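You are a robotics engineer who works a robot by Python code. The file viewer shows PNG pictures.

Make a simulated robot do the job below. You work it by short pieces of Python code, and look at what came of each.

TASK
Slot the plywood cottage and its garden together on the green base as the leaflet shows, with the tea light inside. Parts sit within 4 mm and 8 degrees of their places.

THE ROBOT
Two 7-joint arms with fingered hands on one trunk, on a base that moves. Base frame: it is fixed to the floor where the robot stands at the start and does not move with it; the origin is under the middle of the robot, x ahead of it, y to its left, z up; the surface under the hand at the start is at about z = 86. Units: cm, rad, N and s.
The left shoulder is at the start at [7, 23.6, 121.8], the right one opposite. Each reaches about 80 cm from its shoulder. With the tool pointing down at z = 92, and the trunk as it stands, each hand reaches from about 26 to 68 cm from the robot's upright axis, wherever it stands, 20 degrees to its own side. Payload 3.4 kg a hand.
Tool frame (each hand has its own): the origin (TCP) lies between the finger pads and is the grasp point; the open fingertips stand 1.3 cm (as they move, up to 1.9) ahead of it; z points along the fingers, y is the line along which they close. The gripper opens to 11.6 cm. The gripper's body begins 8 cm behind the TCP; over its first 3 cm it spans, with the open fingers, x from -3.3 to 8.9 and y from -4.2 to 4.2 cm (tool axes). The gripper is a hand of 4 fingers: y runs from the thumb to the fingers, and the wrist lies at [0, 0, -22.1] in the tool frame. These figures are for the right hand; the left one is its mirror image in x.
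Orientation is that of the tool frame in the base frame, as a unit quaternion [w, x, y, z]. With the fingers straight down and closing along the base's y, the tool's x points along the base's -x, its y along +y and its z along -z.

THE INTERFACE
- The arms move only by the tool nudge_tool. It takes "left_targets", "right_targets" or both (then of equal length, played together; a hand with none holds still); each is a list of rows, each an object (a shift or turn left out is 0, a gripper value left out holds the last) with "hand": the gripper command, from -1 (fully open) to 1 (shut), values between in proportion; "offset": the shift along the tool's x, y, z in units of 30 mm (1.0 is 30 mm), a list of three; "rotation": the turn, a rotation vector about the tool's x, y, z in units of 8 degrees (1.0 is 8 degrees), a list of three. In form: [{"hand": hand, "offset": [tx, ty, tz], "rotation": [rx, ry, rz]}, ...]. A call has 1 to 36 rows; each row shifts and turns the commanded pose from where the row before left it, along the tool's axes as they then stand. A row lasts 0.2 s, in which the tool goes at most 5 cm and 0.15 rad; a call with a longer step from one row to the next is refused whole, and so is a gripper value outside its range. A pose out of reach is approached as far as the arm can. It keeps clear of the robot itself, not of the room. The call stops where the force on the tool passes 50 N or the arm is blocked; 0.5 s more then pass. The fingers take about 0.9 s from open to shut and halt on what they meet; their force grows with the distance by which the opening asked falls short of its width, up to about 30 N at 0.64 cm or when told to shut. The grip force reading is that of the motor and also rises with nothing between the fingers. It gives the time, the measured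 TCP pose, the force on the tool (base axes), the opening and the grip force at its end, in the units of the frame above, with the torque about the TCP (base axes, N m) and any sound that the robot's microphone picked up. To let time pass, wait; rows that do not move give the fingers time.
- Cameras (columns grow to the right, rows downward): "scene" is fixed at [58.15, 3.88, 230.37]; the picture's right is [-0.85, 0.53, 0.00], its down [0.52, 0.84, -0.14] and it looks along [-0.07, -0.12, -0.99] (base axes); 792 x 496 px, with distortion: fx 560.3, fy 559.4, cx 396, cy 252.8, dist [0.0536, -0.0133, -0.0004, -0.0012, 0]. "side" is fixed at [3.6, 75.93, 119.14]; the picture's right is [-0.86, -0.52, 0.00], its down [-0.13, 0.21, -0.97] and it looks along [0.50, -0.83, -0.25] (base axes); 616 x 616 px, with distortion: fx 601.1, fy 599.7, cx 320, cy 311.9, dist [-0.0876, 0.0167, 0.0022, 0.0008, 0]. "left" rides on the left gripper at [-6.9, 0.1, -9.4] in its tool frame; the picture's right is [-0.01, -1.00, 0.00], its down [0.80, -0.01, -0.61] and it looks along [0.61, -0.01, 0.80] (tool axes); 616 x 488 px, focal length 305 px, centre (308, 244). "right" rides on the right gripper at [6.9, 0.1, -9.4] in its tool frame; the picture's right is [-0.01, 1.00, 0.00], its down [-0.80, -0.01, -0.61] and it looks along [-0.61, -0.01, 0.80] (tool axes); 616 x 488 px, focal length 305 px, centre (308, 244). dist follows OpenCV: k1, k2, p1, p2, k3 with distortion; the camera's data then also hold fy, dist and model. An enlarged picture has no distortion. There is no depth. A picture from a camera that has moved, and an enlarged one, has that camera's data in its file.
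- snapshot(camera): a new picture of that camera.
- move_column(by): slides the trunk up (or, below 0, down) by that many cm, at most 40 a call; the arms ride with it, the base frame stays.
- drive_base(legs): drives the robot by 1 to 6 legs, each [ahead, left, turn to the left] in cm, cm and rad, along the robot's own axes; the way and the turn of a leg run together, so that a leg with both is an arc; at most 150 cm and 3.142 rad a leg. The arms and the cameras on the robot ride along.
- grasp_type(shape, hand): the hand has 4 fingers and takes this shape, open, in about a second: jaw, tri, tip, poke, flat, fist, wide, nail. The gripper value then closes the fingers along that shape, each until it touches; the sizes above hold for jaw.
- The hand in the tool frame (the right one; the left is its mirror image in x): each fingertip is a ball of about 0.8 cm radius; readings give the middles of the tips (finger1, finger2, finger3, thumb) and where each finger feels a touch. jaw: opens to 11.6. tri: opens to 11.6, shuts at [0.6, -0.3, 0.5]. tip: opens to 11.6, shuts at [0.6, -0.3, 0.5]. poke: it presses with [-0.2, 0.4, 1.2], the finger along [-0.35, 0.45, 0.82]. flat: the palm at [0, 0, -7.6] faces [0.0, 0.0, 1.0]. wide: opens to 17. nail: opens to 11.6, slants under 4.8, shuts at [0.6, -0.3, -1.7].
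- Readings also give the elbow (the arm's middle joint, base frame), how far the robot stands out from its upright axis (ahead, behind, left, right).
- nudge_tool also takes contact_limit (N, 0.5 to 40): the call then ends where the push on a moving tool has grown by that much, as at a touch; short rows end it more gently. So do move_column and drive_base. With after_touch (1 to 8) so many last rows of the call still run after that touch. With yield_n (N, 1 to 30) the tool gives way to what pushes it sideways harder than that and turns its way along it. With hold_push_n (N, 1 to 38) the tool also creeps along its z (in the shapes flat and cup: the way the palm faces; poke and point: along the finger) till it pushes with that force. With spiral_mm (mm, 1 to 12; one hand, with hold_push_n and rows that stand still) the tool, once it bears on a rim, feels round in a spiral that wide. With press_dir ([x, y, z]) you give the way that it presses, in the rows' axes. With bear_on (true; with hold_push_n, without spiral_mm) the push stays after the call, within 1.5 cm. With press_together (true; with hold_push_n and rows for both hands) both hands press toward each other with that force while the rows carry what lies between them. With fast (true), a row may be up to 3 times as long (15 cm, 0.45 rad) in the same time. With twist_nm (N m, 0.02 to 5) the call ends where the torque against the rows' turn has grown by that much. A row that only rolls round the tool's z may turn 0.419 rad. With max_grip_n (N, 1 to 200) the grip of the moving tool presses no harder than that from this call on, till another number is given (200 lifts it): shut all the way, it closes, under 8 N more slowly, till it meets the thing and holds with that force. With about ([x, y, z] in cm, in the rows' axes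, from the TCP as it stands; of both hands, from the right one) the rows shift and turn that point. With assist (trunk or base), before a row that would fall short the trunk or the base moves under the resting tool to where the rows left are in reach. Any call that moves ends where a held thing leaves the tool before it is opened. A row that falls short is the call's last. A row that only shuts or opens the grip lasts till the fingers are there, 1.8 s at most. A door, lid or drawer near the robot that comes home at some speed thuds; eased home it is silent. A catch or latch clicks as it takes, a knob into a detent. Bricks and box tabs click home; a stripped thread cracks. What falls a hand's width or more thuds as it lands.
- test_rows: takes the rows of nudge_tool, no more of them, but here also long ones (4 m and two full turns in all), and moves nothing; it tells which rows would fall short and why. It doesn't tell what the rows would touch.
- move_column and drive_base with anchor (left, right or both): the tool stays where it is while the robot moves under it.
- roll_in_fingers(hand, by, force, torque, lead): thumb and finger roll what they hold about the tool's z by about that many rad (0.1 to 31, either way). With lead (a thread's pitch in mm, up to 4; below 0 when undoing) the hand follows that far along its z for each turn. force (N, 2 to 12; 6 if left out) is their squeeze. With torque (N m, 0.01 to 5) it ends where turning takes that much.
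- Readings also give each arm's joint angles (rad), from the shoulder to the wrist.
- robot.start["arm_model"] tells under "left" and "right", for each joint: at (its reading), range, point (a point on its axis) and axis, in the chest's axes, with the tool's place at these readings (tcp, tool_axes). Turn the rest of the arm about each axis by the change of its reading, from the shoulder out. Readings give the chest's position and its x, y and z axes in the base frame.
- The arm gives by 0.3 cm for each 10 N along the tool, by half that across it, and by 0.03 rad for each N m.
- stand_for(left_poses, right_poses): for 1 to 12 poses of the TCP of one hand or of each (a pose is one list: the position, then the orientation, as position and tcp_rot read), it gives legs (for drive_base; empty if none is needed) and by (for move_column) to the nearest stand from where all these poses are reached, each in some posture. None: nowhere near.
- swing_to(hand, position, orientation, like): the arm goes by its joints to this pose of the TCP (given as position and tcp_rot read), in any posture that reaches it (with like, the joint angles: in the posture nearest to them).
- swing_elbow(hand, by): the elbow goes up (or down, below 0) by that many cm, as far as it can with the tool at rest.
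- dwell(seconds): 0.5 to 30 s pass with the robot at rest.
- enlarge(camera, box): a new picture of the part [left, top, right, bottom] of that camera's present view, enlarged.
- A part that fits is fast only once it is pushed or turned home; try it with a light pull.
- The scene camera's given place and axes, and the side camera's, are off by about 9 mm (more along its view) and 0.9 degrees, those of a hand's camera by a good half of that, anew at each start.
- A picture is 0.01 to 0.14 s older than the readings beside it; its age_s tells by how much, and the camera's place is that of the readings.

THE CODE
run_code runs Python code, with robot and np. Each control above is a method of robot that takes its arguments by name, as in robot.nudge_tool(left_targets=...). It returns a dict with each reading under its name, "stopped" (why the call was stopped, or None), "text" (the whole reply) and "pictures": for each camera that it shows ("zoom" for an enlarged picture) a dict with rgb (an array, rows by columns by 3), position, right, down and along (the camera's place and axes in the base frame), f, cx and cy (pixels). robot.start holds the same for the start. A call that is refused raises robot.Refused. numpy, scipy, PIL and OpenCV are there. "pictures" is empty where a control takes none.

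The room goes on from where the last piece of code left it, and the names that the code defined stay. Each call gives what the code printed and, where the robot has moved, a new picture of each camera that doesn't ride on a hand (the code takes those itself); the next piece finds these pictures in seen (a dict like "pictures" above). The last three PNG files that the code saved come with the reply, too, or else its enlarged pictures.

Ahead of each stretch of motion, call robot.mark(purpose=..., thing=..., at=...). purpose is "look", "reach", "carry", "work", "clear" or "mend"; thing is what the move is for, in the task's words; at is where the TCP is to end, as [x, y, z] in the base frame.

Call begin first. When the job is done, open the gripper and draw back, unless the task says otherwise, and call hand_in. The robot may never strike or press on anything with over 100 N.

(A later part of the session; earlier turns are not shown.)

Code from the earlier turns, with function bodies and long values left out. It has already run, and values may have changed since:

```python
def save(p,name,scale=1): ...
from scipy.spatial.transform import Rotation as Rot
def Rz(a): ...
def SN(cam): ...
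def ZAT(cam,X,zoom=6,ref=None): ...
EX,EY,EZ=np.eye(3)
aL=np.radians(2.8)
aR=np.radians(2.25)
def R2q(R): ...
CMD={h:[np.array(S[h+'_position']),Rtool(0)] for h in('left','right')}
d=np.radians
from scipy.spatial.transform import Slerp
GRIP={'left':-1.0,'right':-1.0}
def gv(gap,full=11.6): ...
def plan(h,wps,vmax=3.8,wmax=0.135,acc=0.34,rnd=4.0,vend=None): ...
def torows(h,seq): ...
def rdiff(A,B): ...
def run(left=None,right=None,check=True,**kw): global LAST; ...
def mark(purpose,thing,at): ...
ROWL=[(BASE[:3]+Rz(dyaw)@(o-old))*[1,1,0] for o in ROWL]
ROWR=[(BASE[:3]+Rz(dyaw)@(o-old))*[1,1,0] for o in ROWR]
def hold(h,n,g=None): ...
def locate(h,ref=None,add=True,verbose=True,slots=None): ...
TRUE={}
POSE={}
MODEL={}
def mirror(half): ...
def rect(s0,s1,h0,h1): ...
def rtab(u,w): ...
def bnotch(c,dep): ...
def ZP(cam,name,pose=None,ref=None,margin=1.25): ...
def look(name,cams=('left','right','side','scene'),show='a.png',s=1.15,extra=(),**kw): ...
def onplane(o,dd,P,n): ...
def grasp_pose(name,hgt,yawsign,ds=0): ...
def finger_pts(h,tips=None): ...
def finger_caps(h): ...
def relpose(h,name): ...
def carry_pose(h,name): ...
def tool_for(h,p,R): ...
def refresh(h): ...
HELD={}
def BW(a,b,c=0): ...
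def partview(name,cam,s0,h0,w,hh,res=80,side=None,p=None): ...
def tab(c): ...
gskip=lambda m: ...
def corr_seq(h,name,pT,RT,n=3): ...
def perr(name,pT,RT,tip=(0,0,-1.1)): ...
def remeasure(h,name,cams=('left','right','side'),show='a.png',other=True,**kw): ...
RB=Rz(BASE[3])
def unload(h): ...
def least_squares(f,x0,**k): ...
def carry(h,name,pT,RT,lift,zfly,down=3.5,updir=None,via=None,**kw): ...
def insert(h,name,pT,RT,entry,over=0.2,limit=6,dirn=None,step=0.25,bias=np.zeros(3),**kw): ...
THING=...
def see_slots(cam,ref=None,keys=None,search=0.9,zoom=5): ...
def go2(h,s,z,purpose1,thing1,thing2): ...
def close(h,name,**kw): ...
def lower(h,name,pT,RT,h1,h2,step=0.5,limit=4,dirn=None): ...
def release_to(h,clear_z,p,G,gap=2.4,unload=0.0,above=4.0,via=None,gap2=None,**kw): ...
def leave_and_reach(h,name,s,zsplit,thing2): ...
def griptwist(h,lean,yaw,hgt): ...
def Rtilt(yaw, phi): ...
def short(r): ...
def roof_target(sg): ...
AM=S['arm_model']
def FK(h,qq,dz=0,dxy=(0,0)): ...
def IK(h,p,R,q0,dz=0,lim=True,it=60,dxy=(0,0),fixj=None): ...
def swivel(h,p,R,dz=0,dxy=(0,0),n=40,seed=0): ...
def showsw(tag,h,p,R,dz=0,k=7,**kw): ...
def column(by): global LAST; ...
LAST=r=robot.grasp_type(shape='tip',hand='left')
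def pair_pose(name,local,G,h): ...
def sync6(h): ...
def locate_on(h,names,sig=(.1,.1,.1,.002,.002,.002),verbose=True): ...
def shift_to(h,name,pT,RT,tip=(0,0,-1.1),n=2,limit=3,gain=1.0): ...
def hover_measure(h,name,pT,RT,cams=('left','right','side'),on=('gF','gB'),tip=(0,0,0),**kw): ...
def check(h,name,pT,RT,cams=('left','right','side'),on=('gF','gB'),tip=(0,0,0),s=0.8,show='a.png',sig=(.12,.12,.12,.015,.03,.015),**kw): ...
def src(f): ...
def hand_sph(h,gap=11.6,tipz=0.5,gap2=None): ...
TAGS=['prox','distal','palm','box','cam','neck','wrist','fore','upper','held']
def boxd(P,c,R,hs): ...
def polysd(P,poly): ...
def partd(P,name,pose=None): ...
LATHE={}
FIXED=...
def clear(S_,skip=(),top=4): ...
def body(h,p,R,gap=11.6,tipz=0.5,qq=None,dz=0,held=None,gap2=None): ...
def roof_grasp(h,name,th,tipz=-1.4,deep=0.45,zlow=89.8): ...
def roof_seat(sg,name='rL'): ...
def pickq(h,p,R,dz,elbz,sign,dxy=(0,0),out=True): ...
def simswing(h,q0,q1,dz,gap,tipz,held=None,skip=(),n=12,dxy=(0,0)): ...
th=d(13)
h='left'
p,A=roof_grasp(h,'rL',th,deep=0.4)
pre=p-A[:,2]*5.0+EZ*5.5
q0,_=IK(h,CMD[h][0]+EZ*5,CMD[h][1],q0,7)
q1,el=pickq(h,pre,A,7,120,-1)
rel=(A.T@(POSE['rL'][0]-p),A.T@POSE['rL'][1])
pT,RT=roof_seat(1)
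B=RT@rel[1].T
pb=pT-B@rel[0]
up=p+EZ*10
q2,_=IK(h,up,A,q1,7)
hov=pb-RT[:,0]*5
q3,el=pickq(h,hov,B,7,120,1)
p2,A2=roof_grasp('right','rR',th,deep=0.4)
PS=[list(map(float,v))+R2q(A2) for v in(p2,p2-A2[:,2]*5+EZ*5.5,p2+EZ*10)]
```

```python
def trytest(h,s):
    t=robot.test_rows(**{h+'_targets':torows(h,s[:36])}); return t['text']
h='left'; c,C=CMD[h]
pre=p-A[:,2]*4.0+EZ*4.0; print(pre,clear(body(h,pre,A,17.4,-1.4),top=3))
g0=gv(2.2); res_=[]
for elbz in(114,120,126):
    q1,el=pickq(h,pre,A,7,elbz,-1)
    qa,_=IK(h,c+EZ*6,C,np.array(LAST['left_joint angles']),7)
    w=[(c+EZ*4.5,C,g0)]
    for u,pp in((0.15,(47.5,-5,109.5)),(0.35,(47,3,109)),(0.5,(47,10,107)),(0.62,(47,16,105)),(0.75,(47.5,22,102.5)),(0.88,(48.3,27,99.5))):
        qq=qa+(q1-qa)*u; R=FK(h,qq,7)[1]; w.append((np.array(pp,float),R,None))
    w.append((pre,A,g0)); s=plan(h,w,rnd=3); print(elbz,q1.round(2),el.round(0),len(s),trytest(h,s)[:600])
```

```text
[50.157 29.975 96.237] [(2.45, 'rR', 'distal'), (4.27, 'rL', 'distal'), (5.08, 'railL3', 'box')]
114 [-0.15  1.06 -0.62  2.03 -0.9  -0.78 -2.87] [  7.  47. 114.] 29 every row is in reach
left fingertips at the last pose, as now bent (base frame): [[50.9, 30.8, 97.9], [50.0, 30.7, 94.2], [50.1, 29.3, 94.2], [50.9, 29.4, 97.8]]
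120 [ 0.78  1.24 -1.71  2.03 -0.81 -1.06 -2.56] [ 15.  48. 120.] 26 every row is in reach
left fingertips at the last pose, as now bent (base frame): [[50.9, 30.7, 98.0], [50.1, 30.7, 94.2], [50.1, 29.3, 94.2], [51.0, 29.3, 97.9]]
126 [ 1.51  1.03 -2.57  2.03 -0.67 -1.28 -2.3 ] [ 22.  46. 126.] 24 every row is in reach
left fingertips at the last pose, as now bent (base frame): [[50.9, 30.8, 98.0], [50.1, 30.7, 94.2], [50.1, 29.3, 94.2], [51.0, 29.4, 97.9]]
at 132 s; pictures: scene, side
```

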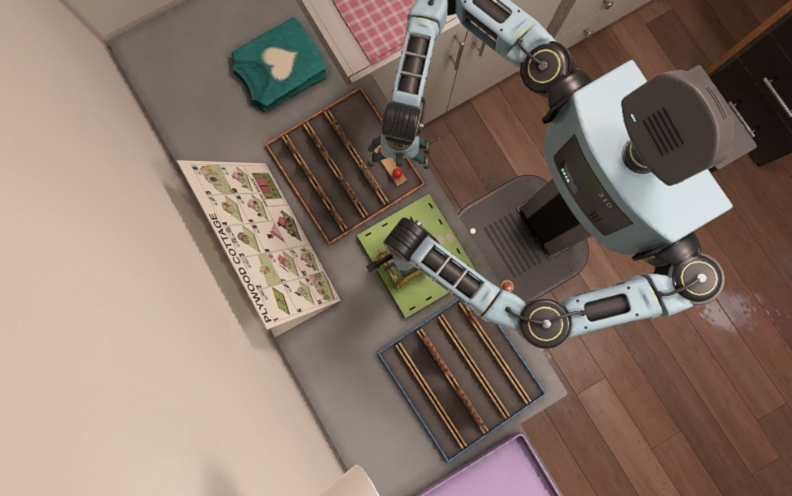

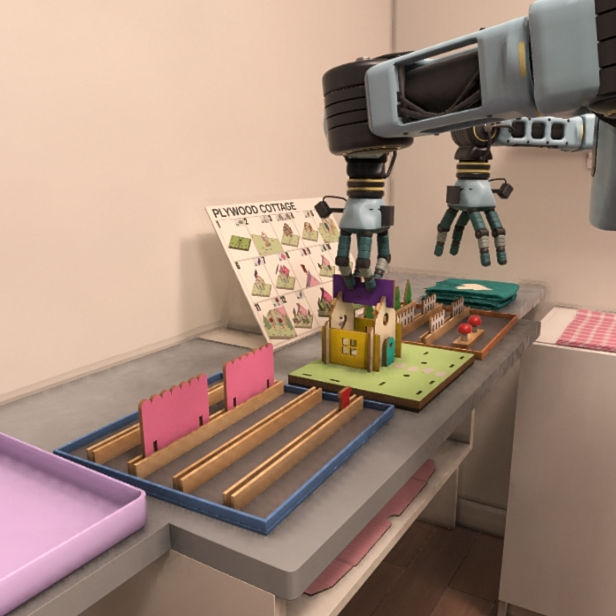

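```python
def seqclear(h,s,tipz=0.5,held=None,skip=(),full=11.6,every=1,gap=None):
    for i,(pp,R,g) in enumerate(s):
        if i%every==0 or i==len(s)-1: print(i,pp.round(1),R[:,2].round(2),clear(body(h,pp,R,gap if gap is not None else (1-g)/2*full,tipz,held=held),skip=skip,top=2))
q1,el=pickq(h,pre,A,7,121,-1)
def mk(f):
    w=[(c+EZ*4.0,C,g0)]; S0=Slerp([0,1],Rot.from_matrix([C,A]))
    for u,pp in((0.12,(47.6,-5.5,108)),(0.33,(47,3,108)),(0.5,(47,11,106)),(0.64,(47,18,103.5)),(0.78,(47.5,24,101)),(0.9,(48.6,28.3,98.8))):
        R=FK(h,qa+(q1-qa)*u,7)[1]; R0=S0([u]).as_matrix()[0]; R=Slerp([0,1],Rot.from_matrix([R0,R]))([f]).as_matrix()[0]; w.append((np.array(pp,float),R,None))
    w.append((pre,A,g0)); return plan(h,w,rnd=3)
for f in(0,0.4,0.7,1):
    s=mk(f); print(f,len(s),trytest(h,s).split('\n')[0][:300])
seqclear(h,mk(1),every=2)
```

```text
0 17 left hand would fall short: row 11, 12, 13, 14, 15, 16 (row 11: joint 3, 5 at its end (1 is at the shoulder); short by 0.9 cm and 0.017 rad; another posture of the arm reaches the last pose; with assist the robot looks for a place from which the rows are in reach)
0.4 18 every row is in reach
0.7 21 every row is in reach
1 25 every row is in reach
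0 [ 48.   -9.4 101.9] [-0.    0.02 -1.  ] [(-0.2, 'ridge', 'distal'), (1.93, 'gB', 'distal')]
2 [ 47.9  -8.5 105.7] [-0.   -0.03 -1.  ] [(2.45, 'ridge', 'distal'), (5.38, 'gF', 'distal')]
4 [ 47.6  -5.7 107.5] [-0.03 -0.26 -0.97] [(4.8, 'ridge', 'distal'), (7.61, 'gF', 'distal')]
6 [ 47.3  -1.7 108. ] [ 0.02 -0.48 -0.88] [(7.52, 'ridge', 'distal'), (9.58, 'gF', 'distal')]
8 [ 47.1   2.5 107.9] [ 0.05 -0.68 -0.73] [(11.01, 'ridge', 'distal'), (11.82, 'gF', 'distal')]
10 [ 47.    7.9 106.8] [ 0.2  -0.8  -0.57] [(10.34, 'rR', 'prox'), (13.99, 'chim', 'distal')]
12 [ 47.   13.5 105.1] [ 0.39 -0.83 -0.41] [(8.25, 'rR', 'prox'), (9.76, 'rL', 'prox')]
14 [ 47.1  19.  103.1] [ 0.6  -0.75 -0.29] [(6.45, 'rR', 'distal'), (6.63, 'rL', 'prox')]
16 [ 47.5  23.3 101.2] [ 0.78 -0.58 -0.23] [(4.65, 'rL', 'distal'), (5.97, 'rR', 'distal')]
18 [48.2 26.7 99.6] [ 0.9  -0.36 -0.23] [(2.97, 'rL', 'distal'), (6.24, 'rR', 'distal')]
20 [49.2 28.9 97.9] [ 0.96 -0.14 -0.23] [(1.47, 'rL', 'distal'), (6.29, 'rR', 'distal')]
22 [49.9 29.7 96.6] [ 0.97 -0.   -0.23] [(0.77, 'rL', 'distal'), (5.37, 'railL1', 'distal')]
24 [50.2 30.  96.2] [ 0.97  0.05 -0.22] [(0.57, 'rL', 'distal'), (5.0, 'railL1', 'distal')]
at 132 s; pictures: scene, side
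```

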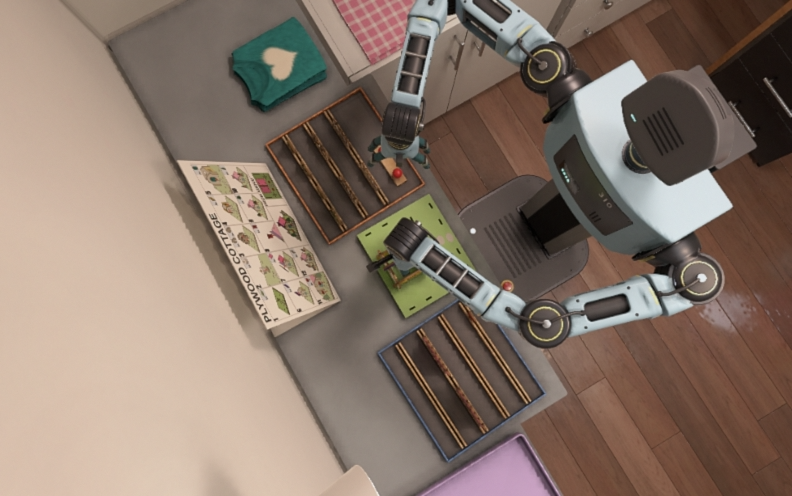

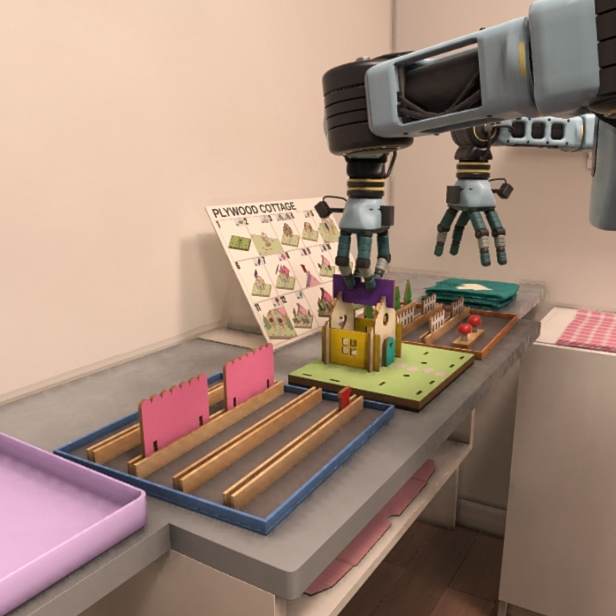

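```python
h='left'
u_=unload(h); c,C=CMD[h]; g0=gv(2.2)
s=[(c,C,g0)]; G_=GRIP[h]; GRIP[h]=g0; s+=plan(h,[(c+EZ*3.6,C,g0)]); GRIP[h]=G_
mark('clear','ridge',s[-1][0]); r=run(left=s)
c,C=CMD[h]; pre=p-A[:,2]*5.2+EZ*4.8
w=[]; S0=Slerp([0,1],Rot.from_matrix([C,A]))
for u,pp,g in((0.12,(47.6,-5.5,108),g0),(0.33,(47,3,108),None),(0.5,(46.7,11,106.3),None),(0.64,(46.6,18,104.2),None),(0.78,(46.8,24,102),None),(0.9,(47.6,28.3,99.8),None)):
    R=FK(h,qa+(q1-qa)*u,7)[1]; R0=S0([u]).as_matrix()[0]; R=Slerp([0,1],Rot.from_matrix([R0,R]))([0.75]).as_matrix()[0]; w.append((np.array(pp,float),R,g))
w.append((pre,A,-1)); s=plan(h,w,rnd=3)
mn=min(clear(body(h,pp,R,(1-g)/2*11.6))[0] for pp,R,g in s[2:]); print('min clear',mn,len(s))
assert mn[0]>2
mark('reach',THING['rL'],pre); r=run(left=s)
print(r['left_joint angles'],r['left_elbow'])
if not r['stopped']:
    r=robot.grasp_type(shape='wide',hand='left'); LAST=r; GRIP[h]=-1; print(r['left_fingertips'],r['left_finger_gap'],r['left_position'])
save(SN('left'),'a.png',1.5); save(ZAT('side',p,2.5),'b.png',1.5)
```

```text
left t=134.9 pos [ 47.87  -9.51 104.65] meas-cmd [ 0.005 -0.217 -0.239] rot [-0.05 -0.33  0.04] F [-0.1, 1.0, -0.7] T [0.02, 0.0, -0.03] gap 2.28 gf 0.1
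   > left joints allow a turn about the tool's z of: [2.443, -3.316]
min clear (2.03, 'rL', 'distal') 21
left t=140.3 pos [49.04 29.91 97.21] meas-cmd [ 0.051 -0.008 -0.097] rot [-0.08 -0.09  0.06] F [-0.8, -0.1, 0.7] T [0.02, 0.0, -0.01] gap 11.59 gf 0.0
   > left joints allow a turn about the tool's z of: [1.222, -1.047]
[-0.476, 0.066, 0.145, 2.094, -2.866, 0.283, -1.723] [-3.0, 25.97, 103.36]
[[-1.91, 9.39, -1.22], [1.86, 9.36, -1.18], [1.93, -9.4, -1.32], [-1.76, -9.43, -1.24]] 17.0 [49.04, 29.91, 97.21]
at 141 s; pictures: scene, side, a.png, b.png
```

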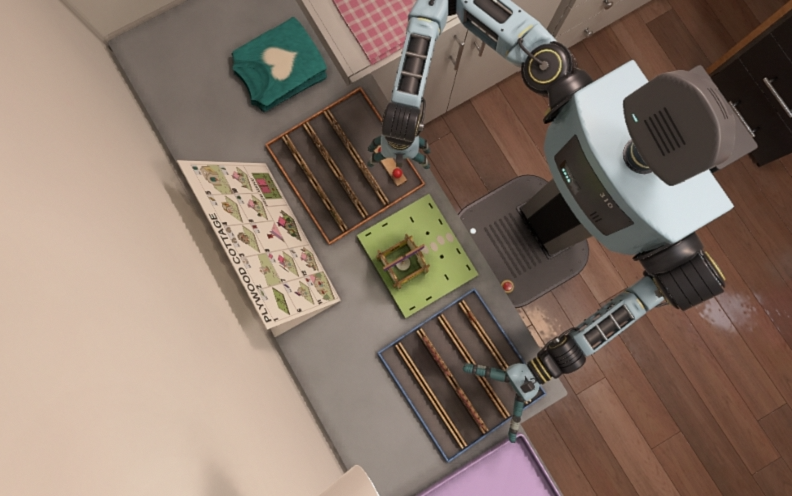

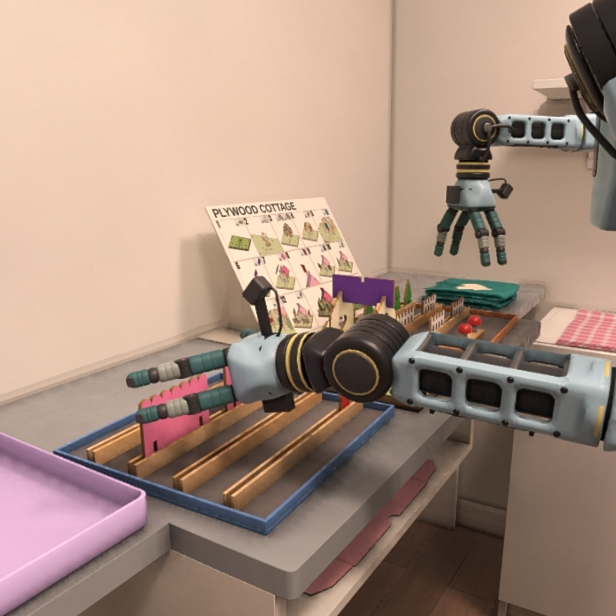

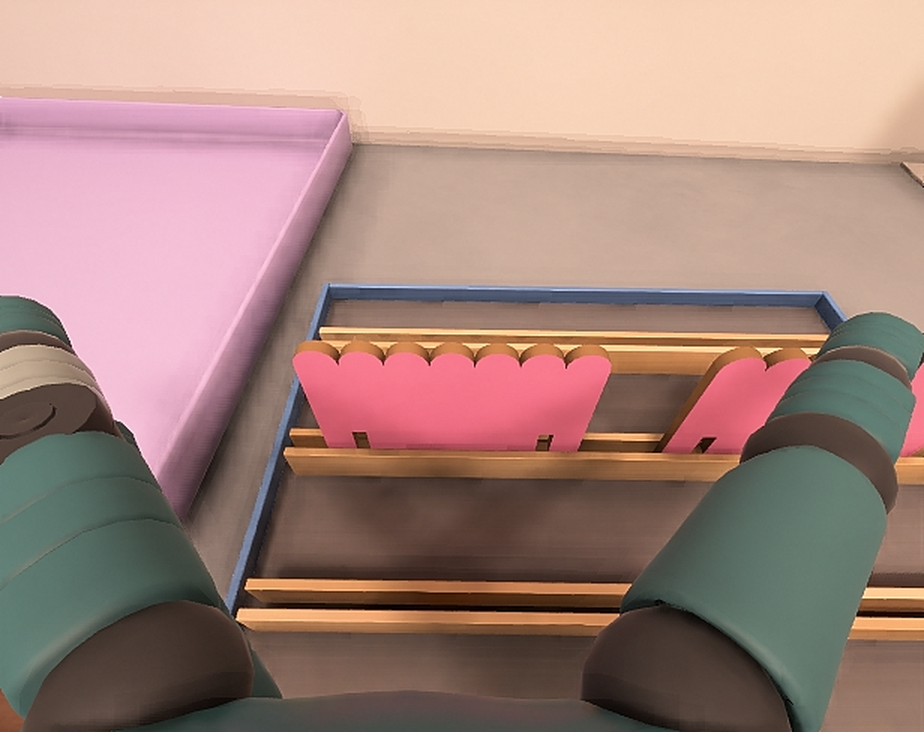

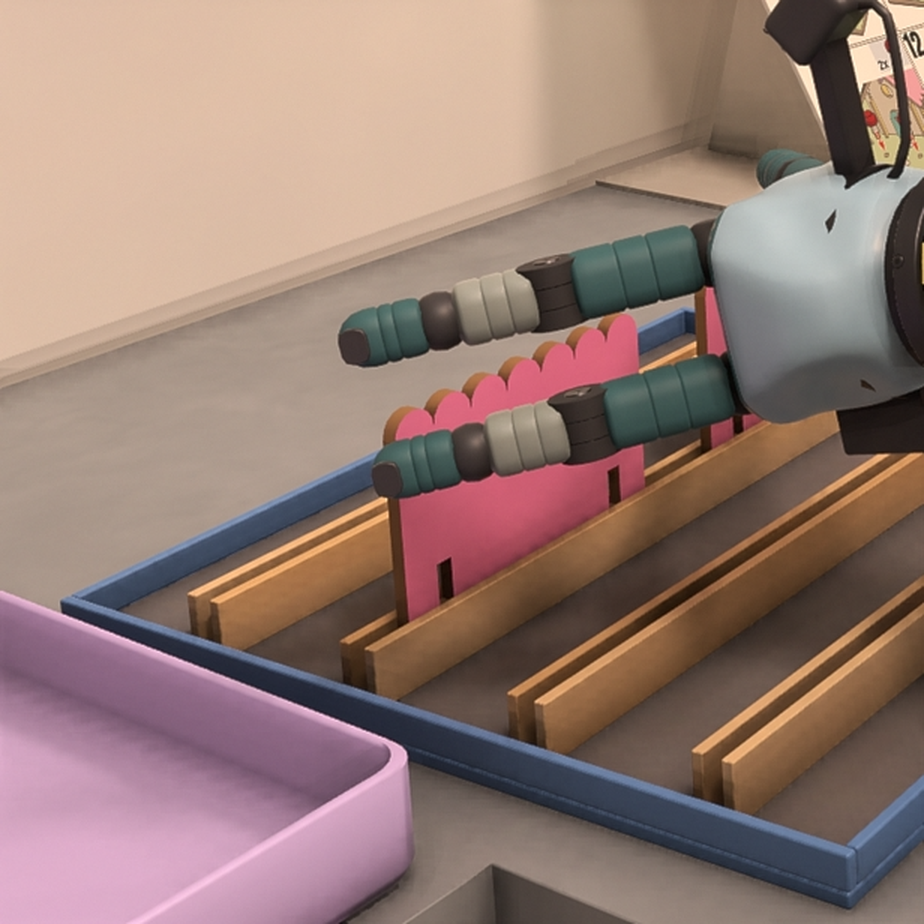

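```python
h='left'
locate(h,add=False,slots={}); locate('right',add=False)
old=POSE['rL']
look('rL',cams=('left','side'),sig=(.15,.15,.1,.005,.01,.01),coarse=0.3,ranges=(.15,.12,.08,.05),s=1.3)
print('shift',POSE['rL'][0]-old[0])
look('ridge',cams=('right','side','scene'),sig=(.1,.1,.1,.01,.01,.01),coarse=0,ranges=(.12,.08,.05),show='b.png',s=0.8)
th=d(13); p,A=roof_grasp(h,'rL',th,tipz=-1.25,deep=0.4); print(p)
s=plan(h,[(p+np.array([-0.7,0,2.4]),A,gv(13.2,17)),(p,A,gv(13.0,17))],rnd=2.5,vmax=2.5)
seqclear(h,s,-1.25,full=17); print(trytest(h,s))
```

```text
left located with [] cost 0.0 tcp [48.936 29.898 97.311] vs est [0. 0. 0.] vs cmd [-0.053 -0.02   0.004] [-0.08  0.   -0.03]
right located with ['fRo', 'fRi', 'fLi', 'tR', 'tL', 'mR', 'mL', 'sRf', 'sRb'] cost 0.8 tcp [ 36.94  -30.131 104.158] vs est [-0.054  0.004  0.018] vs cmd [-0.06  -0.131  0.158] [-0.08 -0.16 -0.23]
rL pos [51.931 29.998 86.517] moved [ 0.055 -0.069 -0.048] [ 0.09 -0.1  -0.08] sd [0.012 0.008 0.018] [0.14 0.22 0.14] | left 159/208 0.16mm side 148/149 0.12mm
shift [ 0.065 -0.059 -0.048]
ridge pos [47.874 -9.254 97.472] moved [-0.025  0.017 -0.004] [-0.04 -0.1  -0.  ] sd [0.008 0.008 0.006] [0.09 0.2  0.12] | right 219/219 0.05mm side 158/163 0.09mm scene 149/157 0.08mm
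[53.964 30.09  91.371]
0 [49.2 29.9 97.1] [ 0.97  0.05 -0.22] [(3.31, 'rR', 'distal'), (4.68, 'rL', 'distal')]
1 [50.  30.  96.5] [ 0.97  0.05 -0.22] [(2.53, 'rR', 'distal'), (3.8, 'rL', 'distal')]
2 [51.3 30.  95.4] [ 0.97  0.05 -0.22] [(1.48, 'rR', 'distal'), (2.48, 'rL', 'distal')]
3 [52.7 30.1 94.2] [ 0.97  0.05 -0.22] [(1.04, 'rR', 'distal'), (1.3, 'rL', 'distal')]
4 [53.4 30.1 93.1] [ 0.97  0.05 -0.22] [(0.92, 'rL', 'distal'), (1.2, 'rR', 'distal')]
5 [53.7 30.1 92.1] [ 0.97  0.05 -0.22] [(0.79, 'rL', 'distal'), (1.23, 'rR', 'distal')]
6 [53.9 30.1 91.6] [ 0.97  0.05 -0.22] [(0.67, 'railL1', 'distal'), (0.71, 'rL', 'distal')]
7 [54.  30.1 91.4] [ 0.97  0.05 -0.22] [(0.48, 'railL1', 'distal'), (0.69, 'rL', 'distal')]
every row is in reach
left fingertips at the last pose, as now bent (base frame): [[52.7, 39.4, 93.4], [52.0, 39.3, 89.7], [52.8, 20.6, 89.7], [53.6, 20.6, 93.3]]
at 141 s; pictures: scene, side, a.png, b.png
```

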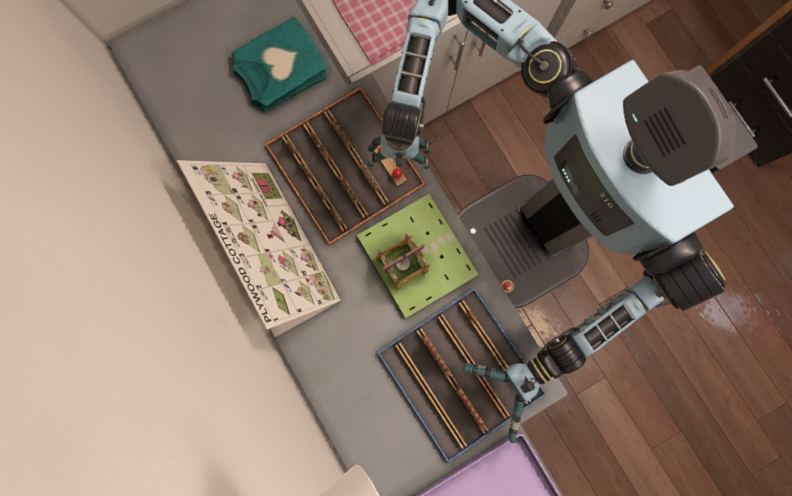

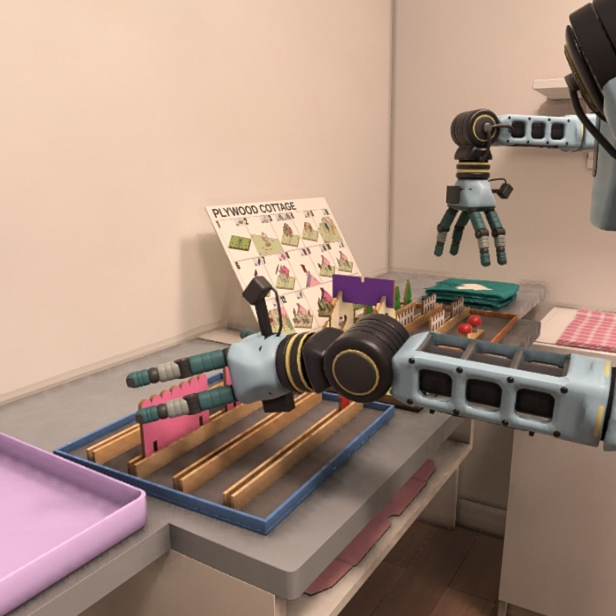

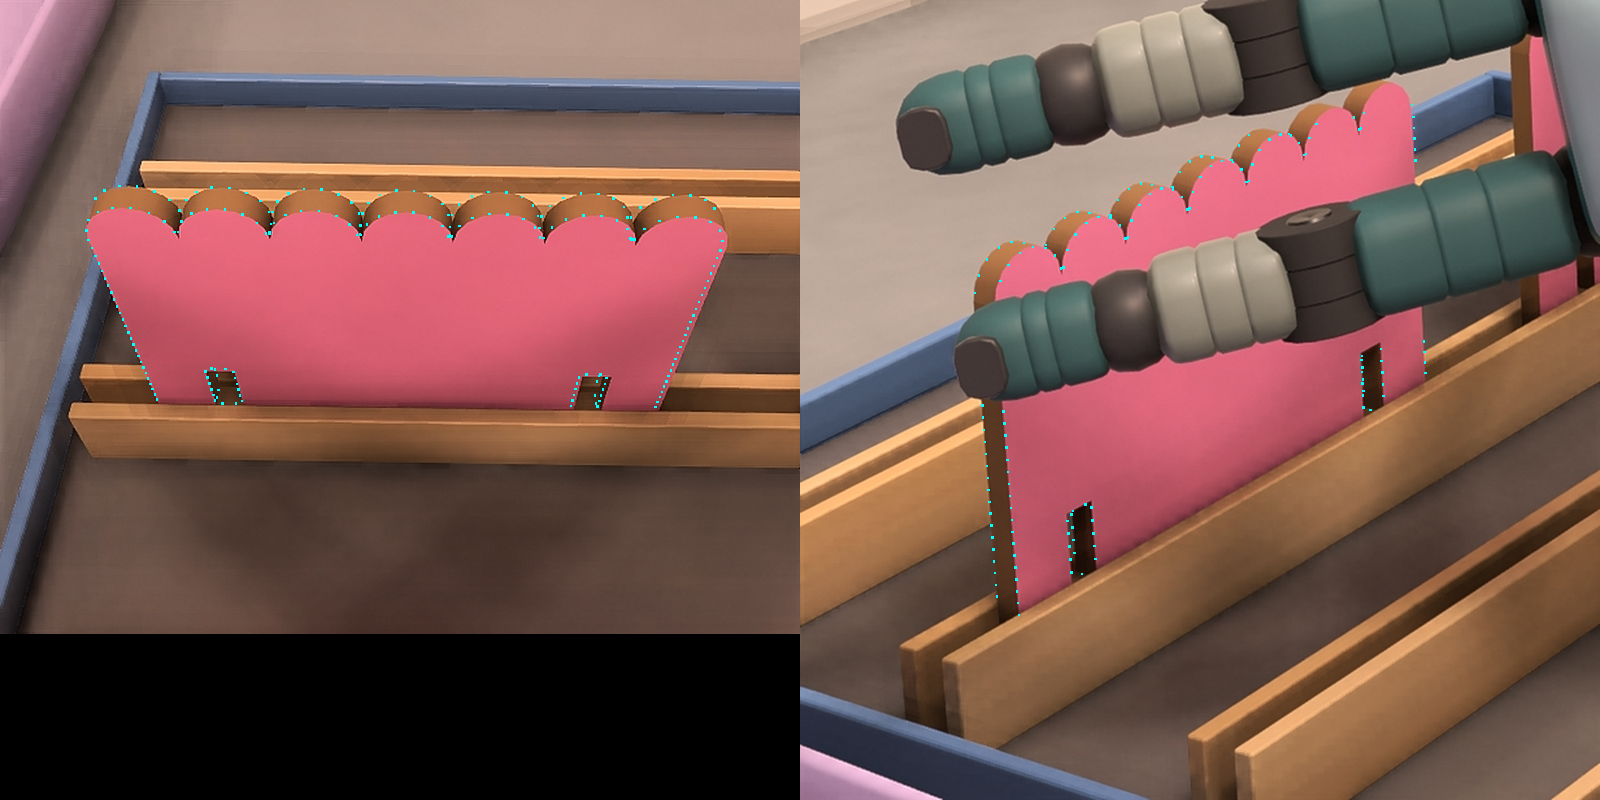

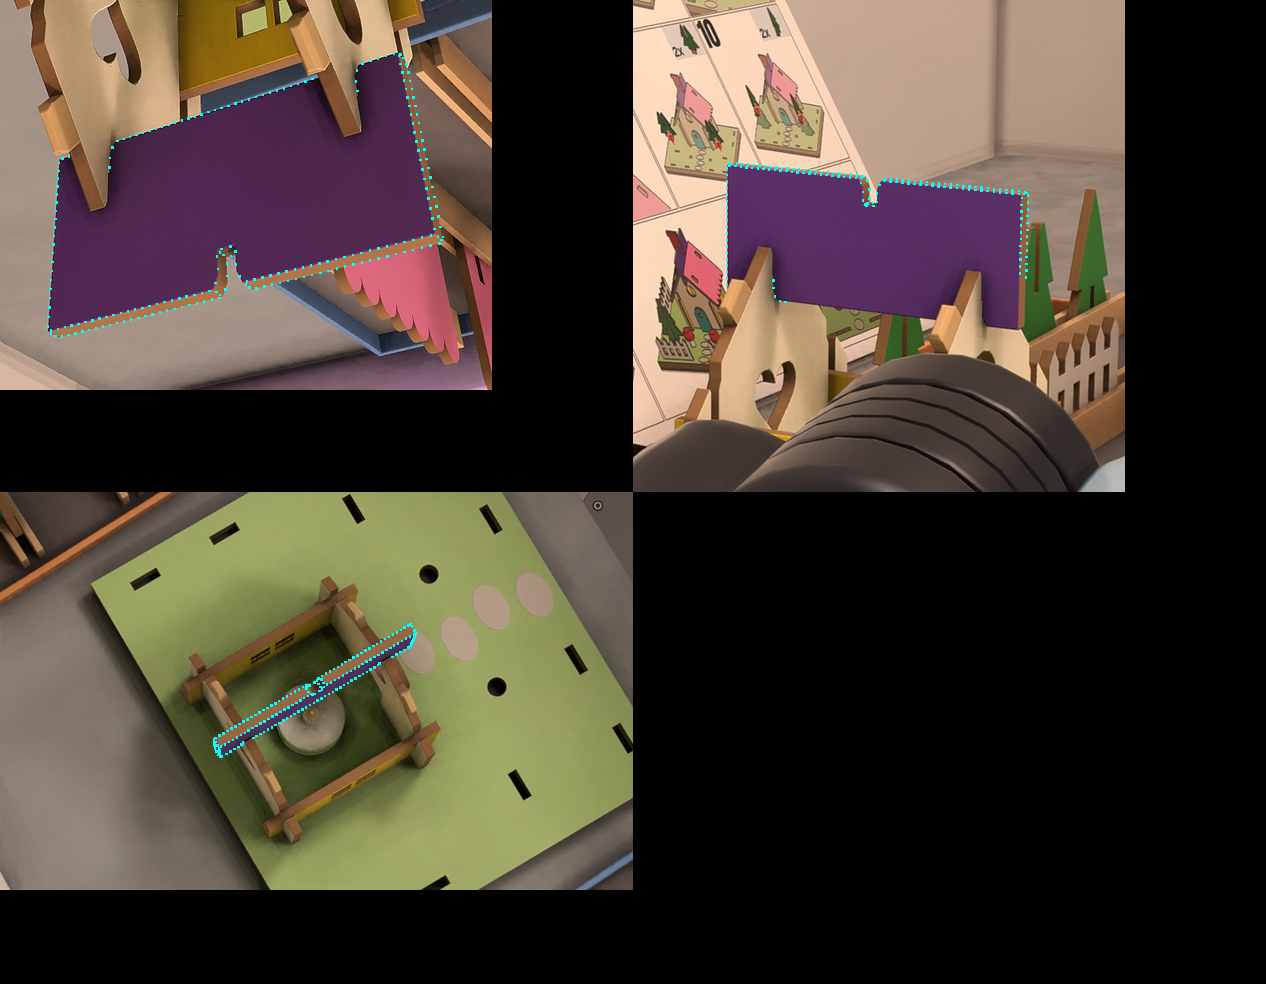

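```python
s=plan(h,[(CMD[h][0]+np.array([2.0,0.08,-1.4]),A,gv(13.4,17)),(p+np.array([-0.7,0,2.4]),A,gv(13.0,17)),(p,A,gv(12.8,17))],rnd=2.5,vmax=2.5)
mark('reach',THING['rL'],p); r=run(left=s,contact_limit=5)
print(r['left_fingertips'],r['left_joint angles'],r['left_elbow'])
locate(h,add=False,slots={})
look('rL',cams=('left','side'),sig=(.15,.15,.1,.005,.01,.01),coarse=0,ranges=(.15,.12,.08,.05),s=1.3)
t,T=TRUE[h]; print([(POSE['rL'][1].T@(t+T@np.array(tp)-POSE['rL'][0])).round(2) for tp in r['left_fingertips']])
save(SN('left'),'b.png',1.5)
```

```text
left t=145.2 pos [53.84 30.14 92.1 ] meas-cmd [-0.124  0.05   0.729] rot [-0.1  -0.09 -0.02] F [0.4, 0.1, 0.1] T [0.03, -0.01, -0.04] gap 10.87 gf 12.8
STOPPED: stopped in row 8 (left hand): the force on the tool changed by as much as was asked; the commanded pose now lies on the row's line, as far along as the tool got
   > left_touch: [[-2.01, 5.55, -2.22], [1.79, 5.62, -1.49], [1.8, -5.59, -1.64], [-1.94, -5.68, -2.18]]
   > left joints allow a turn about the tool's z of: [1.222, -1.047]
   > stopped in row 8 (left hand): the force on the tool changed by as much as was asked; the commanded pose now lies on the row's line, as far along as the tool got
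[[-1.91, 6.8, 0.2], [1.89, 6.7, 0.33], [1.88, -6.66, 0.3], [-1.8, -6.72, 0.3]] [-0.276, 0.03, 0.143, 1.777, -2.581, 0.18, -2.073] [2.09, 24.62, 101.67]
left located with [] cost 0.0 tcp [53.811 30.063 92.094] vs est [0. 0. 0.] vs cmd [-0.153 -0.028  0.723] [-0.06 -0.12  0.03]
rL pos [52.09  29.994 86.492] moved [ 0.13  -0.031 -0.025] [ 0.25 -0.39  0.4 ] sd [0.01  0.01  0.022] [0.14 0.22 0.13] | left 61/169 0.14mm side 13/68 0.11mm
[array([2.46, 6.81, 7.35]), array([1.7 , 6.69, 3.62]), array([ 1.59, -6.67,  3.73]), array([ 2.44, -6.71,  7.31])]
at 145 s; pictures: scene, side, a.png, b.png
```

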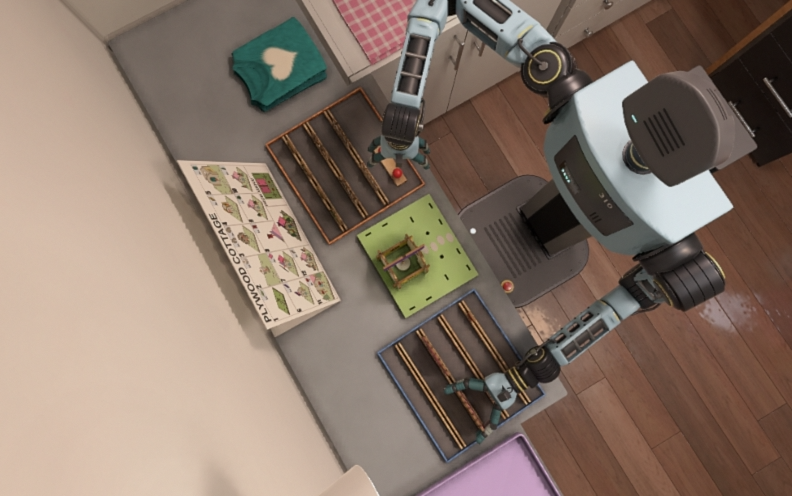

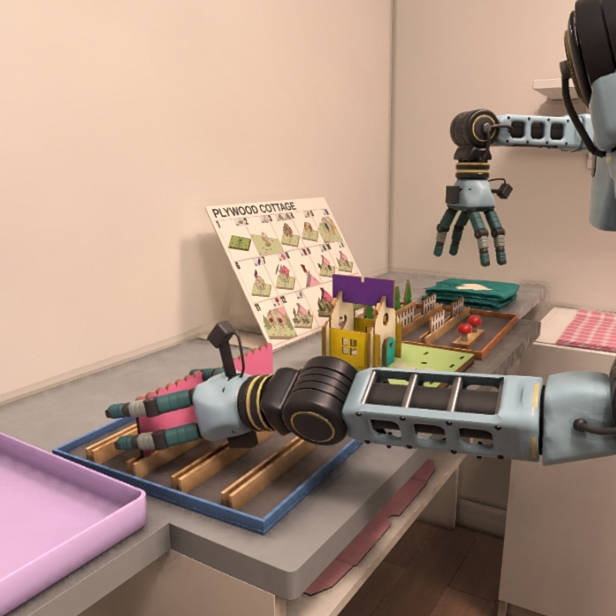

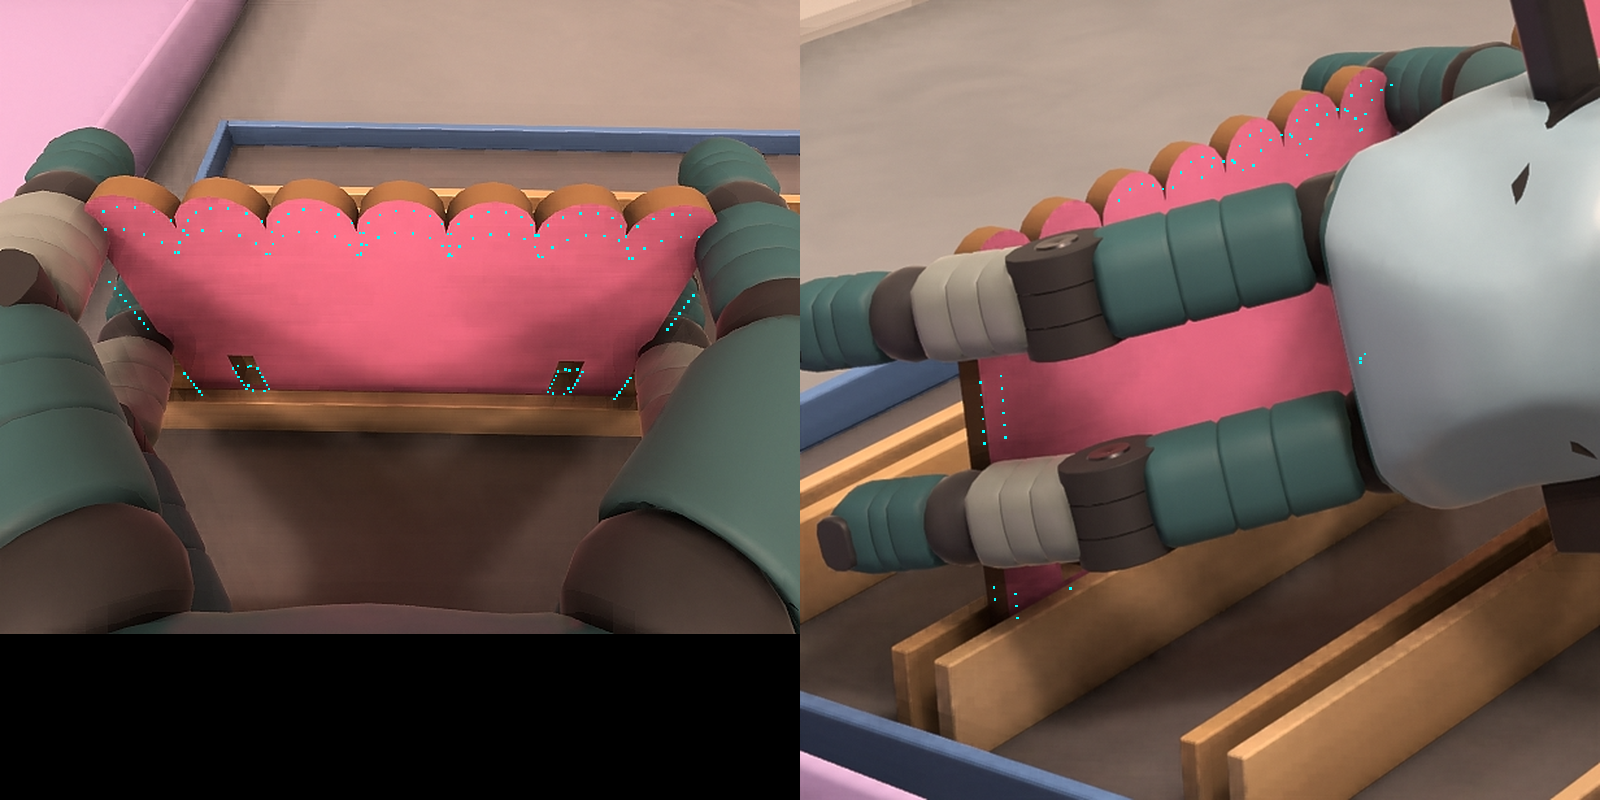

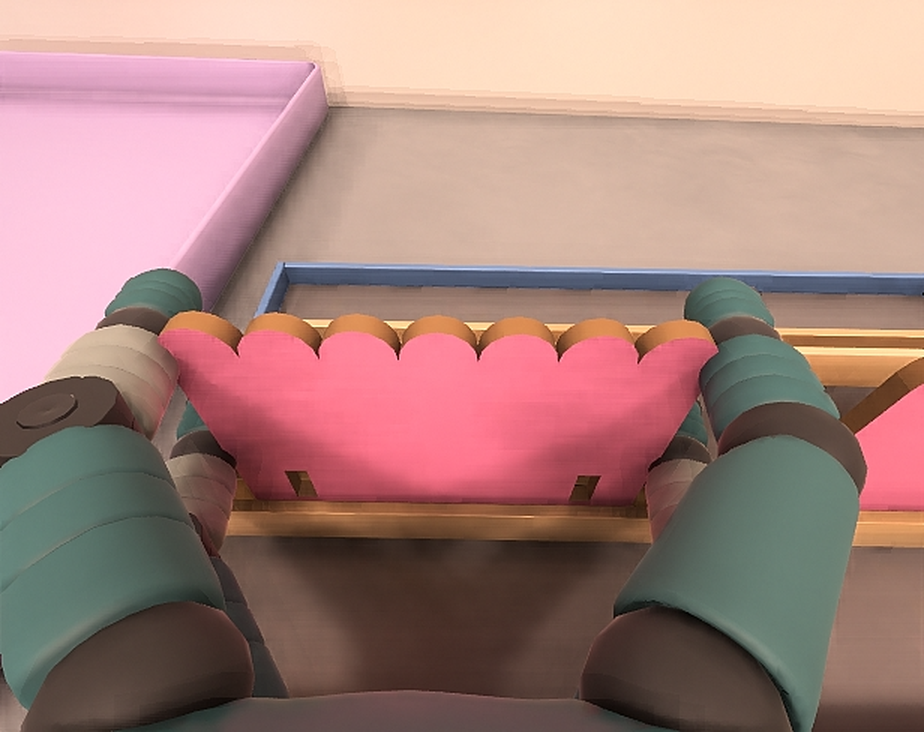

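```python
t0,R0=POSE['rL']; POSE['rL']=(np.array([51.95,30.0,87.0]),Rz(aL))
look('rL',cams=('left','side'),sig=(.2,.2,.3,.01,.03,.02),coarse=0.4,ranges=(.15,.12,.08,.05),s=1.3)
sync6(h); HELD[h]=relpose(h,'rL'); print(HELD[h][0],Rot.from_matrix(HELD[h][1]).as_euler('xyz',degrees=True)); H0=HELD[h]
def inhand(h,name,cams=None,show='a.png',s=1.3,loc=True,**kw):
    if loc: locate(h,add=False,slots={},verbose=False)
    carry_pose(h,name); old=HELD[h]
    k=dict(sig=(.3,.15,.15,.015,.05,.03),coarse=0.3,ranges=(.15,.12,.08,.05)); k.update(kw)
    look(name,cams=cams or (h,),show=show,s=s,**k); HELD[h]=relpose(h,name); c=np.array([0,0,5.2])
    print('t=%.1f in-hand change of centre'%LAST['clock'],(HELD[h][0]+HELD[h][1]@c-old[0]-old[1]@c).round(3),'deg',rdiff(HELD[h][1],old[1]).round(2),'centre',(HELD[h][0]+HELD[h][1]@c).round(2),'normal',HELD[h][1][:,0].round(3))
inhand(h,'rL',show=None)
mark('work',THING['rL'],CMD[h][0]); r=run(left=hold(h,1,1.0),max_grip_n=10); print(r['left_fingertips'])
inhand(h,'rL',show='b.png')
```

```text
rL pos [52.1   30.095 86.764] moved [ 0.348  0.06  -0.241] [0.38 2.63 0.31] sd [0.014 0.01  0.014] [0.14 0.24 0.16] | left 148/187 0.10mm side 84/91 0.12mm
[ 5.576  0.12  -0.476] [-177.524  -79.732  177.93 ]
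rL pos [51.957 30.021 86.818] moved [-0.106 -0.045  0.048] [-0.28  0.57 -0.54] sd [0.012 0.01  0.02 ] [0.14 0.24 0.16] | left 178/181 0.05mm
t=145.2 in-hand change of centre [-0.029 -0.041 -0.103] deg [ 0.57  0.57 -0.18] centre [ 0.43  0.04 -1.51] normal [-0.168 -0.003  0.986]
left t=146.3 pos [53.83 30.13 92.08] meas-cmd [ 0.019  0.067 -0.014] rot [-0.02  0.12  0.12] F [0.3, -0.2, 0.2] T [-0.03, -0.03, -0.01] gap 11.22 gf 9.8
   > left_mean force: [0.69, 0.35, 0.1]
   > left_touch: [[-1.91, 5.62, -2.01], [1.81, 5.56, -1.48], [1.76, -5.61, -1.52], [-1.93, -5.6, -2.17]]
   > right_mean force: [-0.03, 0.03, -0.09]
   > left joints allow a turn about the tool's z of: [1.222, -1.047]
[[-1.96, 6.88, 0.25], [1.89, 6.7, 0.33], [1.98, -6.72, 0.27], [-1.82, -6.8, 0.22]]
rL pos [51.954 30.003 86.807] moved [ 0.015 -0.01   0.007] [-0.   -0.02 -0.12] sd [0.012 0.01  0.02 ] [0.13 0.24 0.16] | left 180/182 0.05mm
t=146.3 in-hand change of centre [-0.009 -0.01   0.013] deg [ 0.12 -0.02  0.02] centre [ 0.42  0.03 -1.49] normal [-0.169 -0.005  0.986]
at 146 s; pictures: scene, side, a.png, b.png
```

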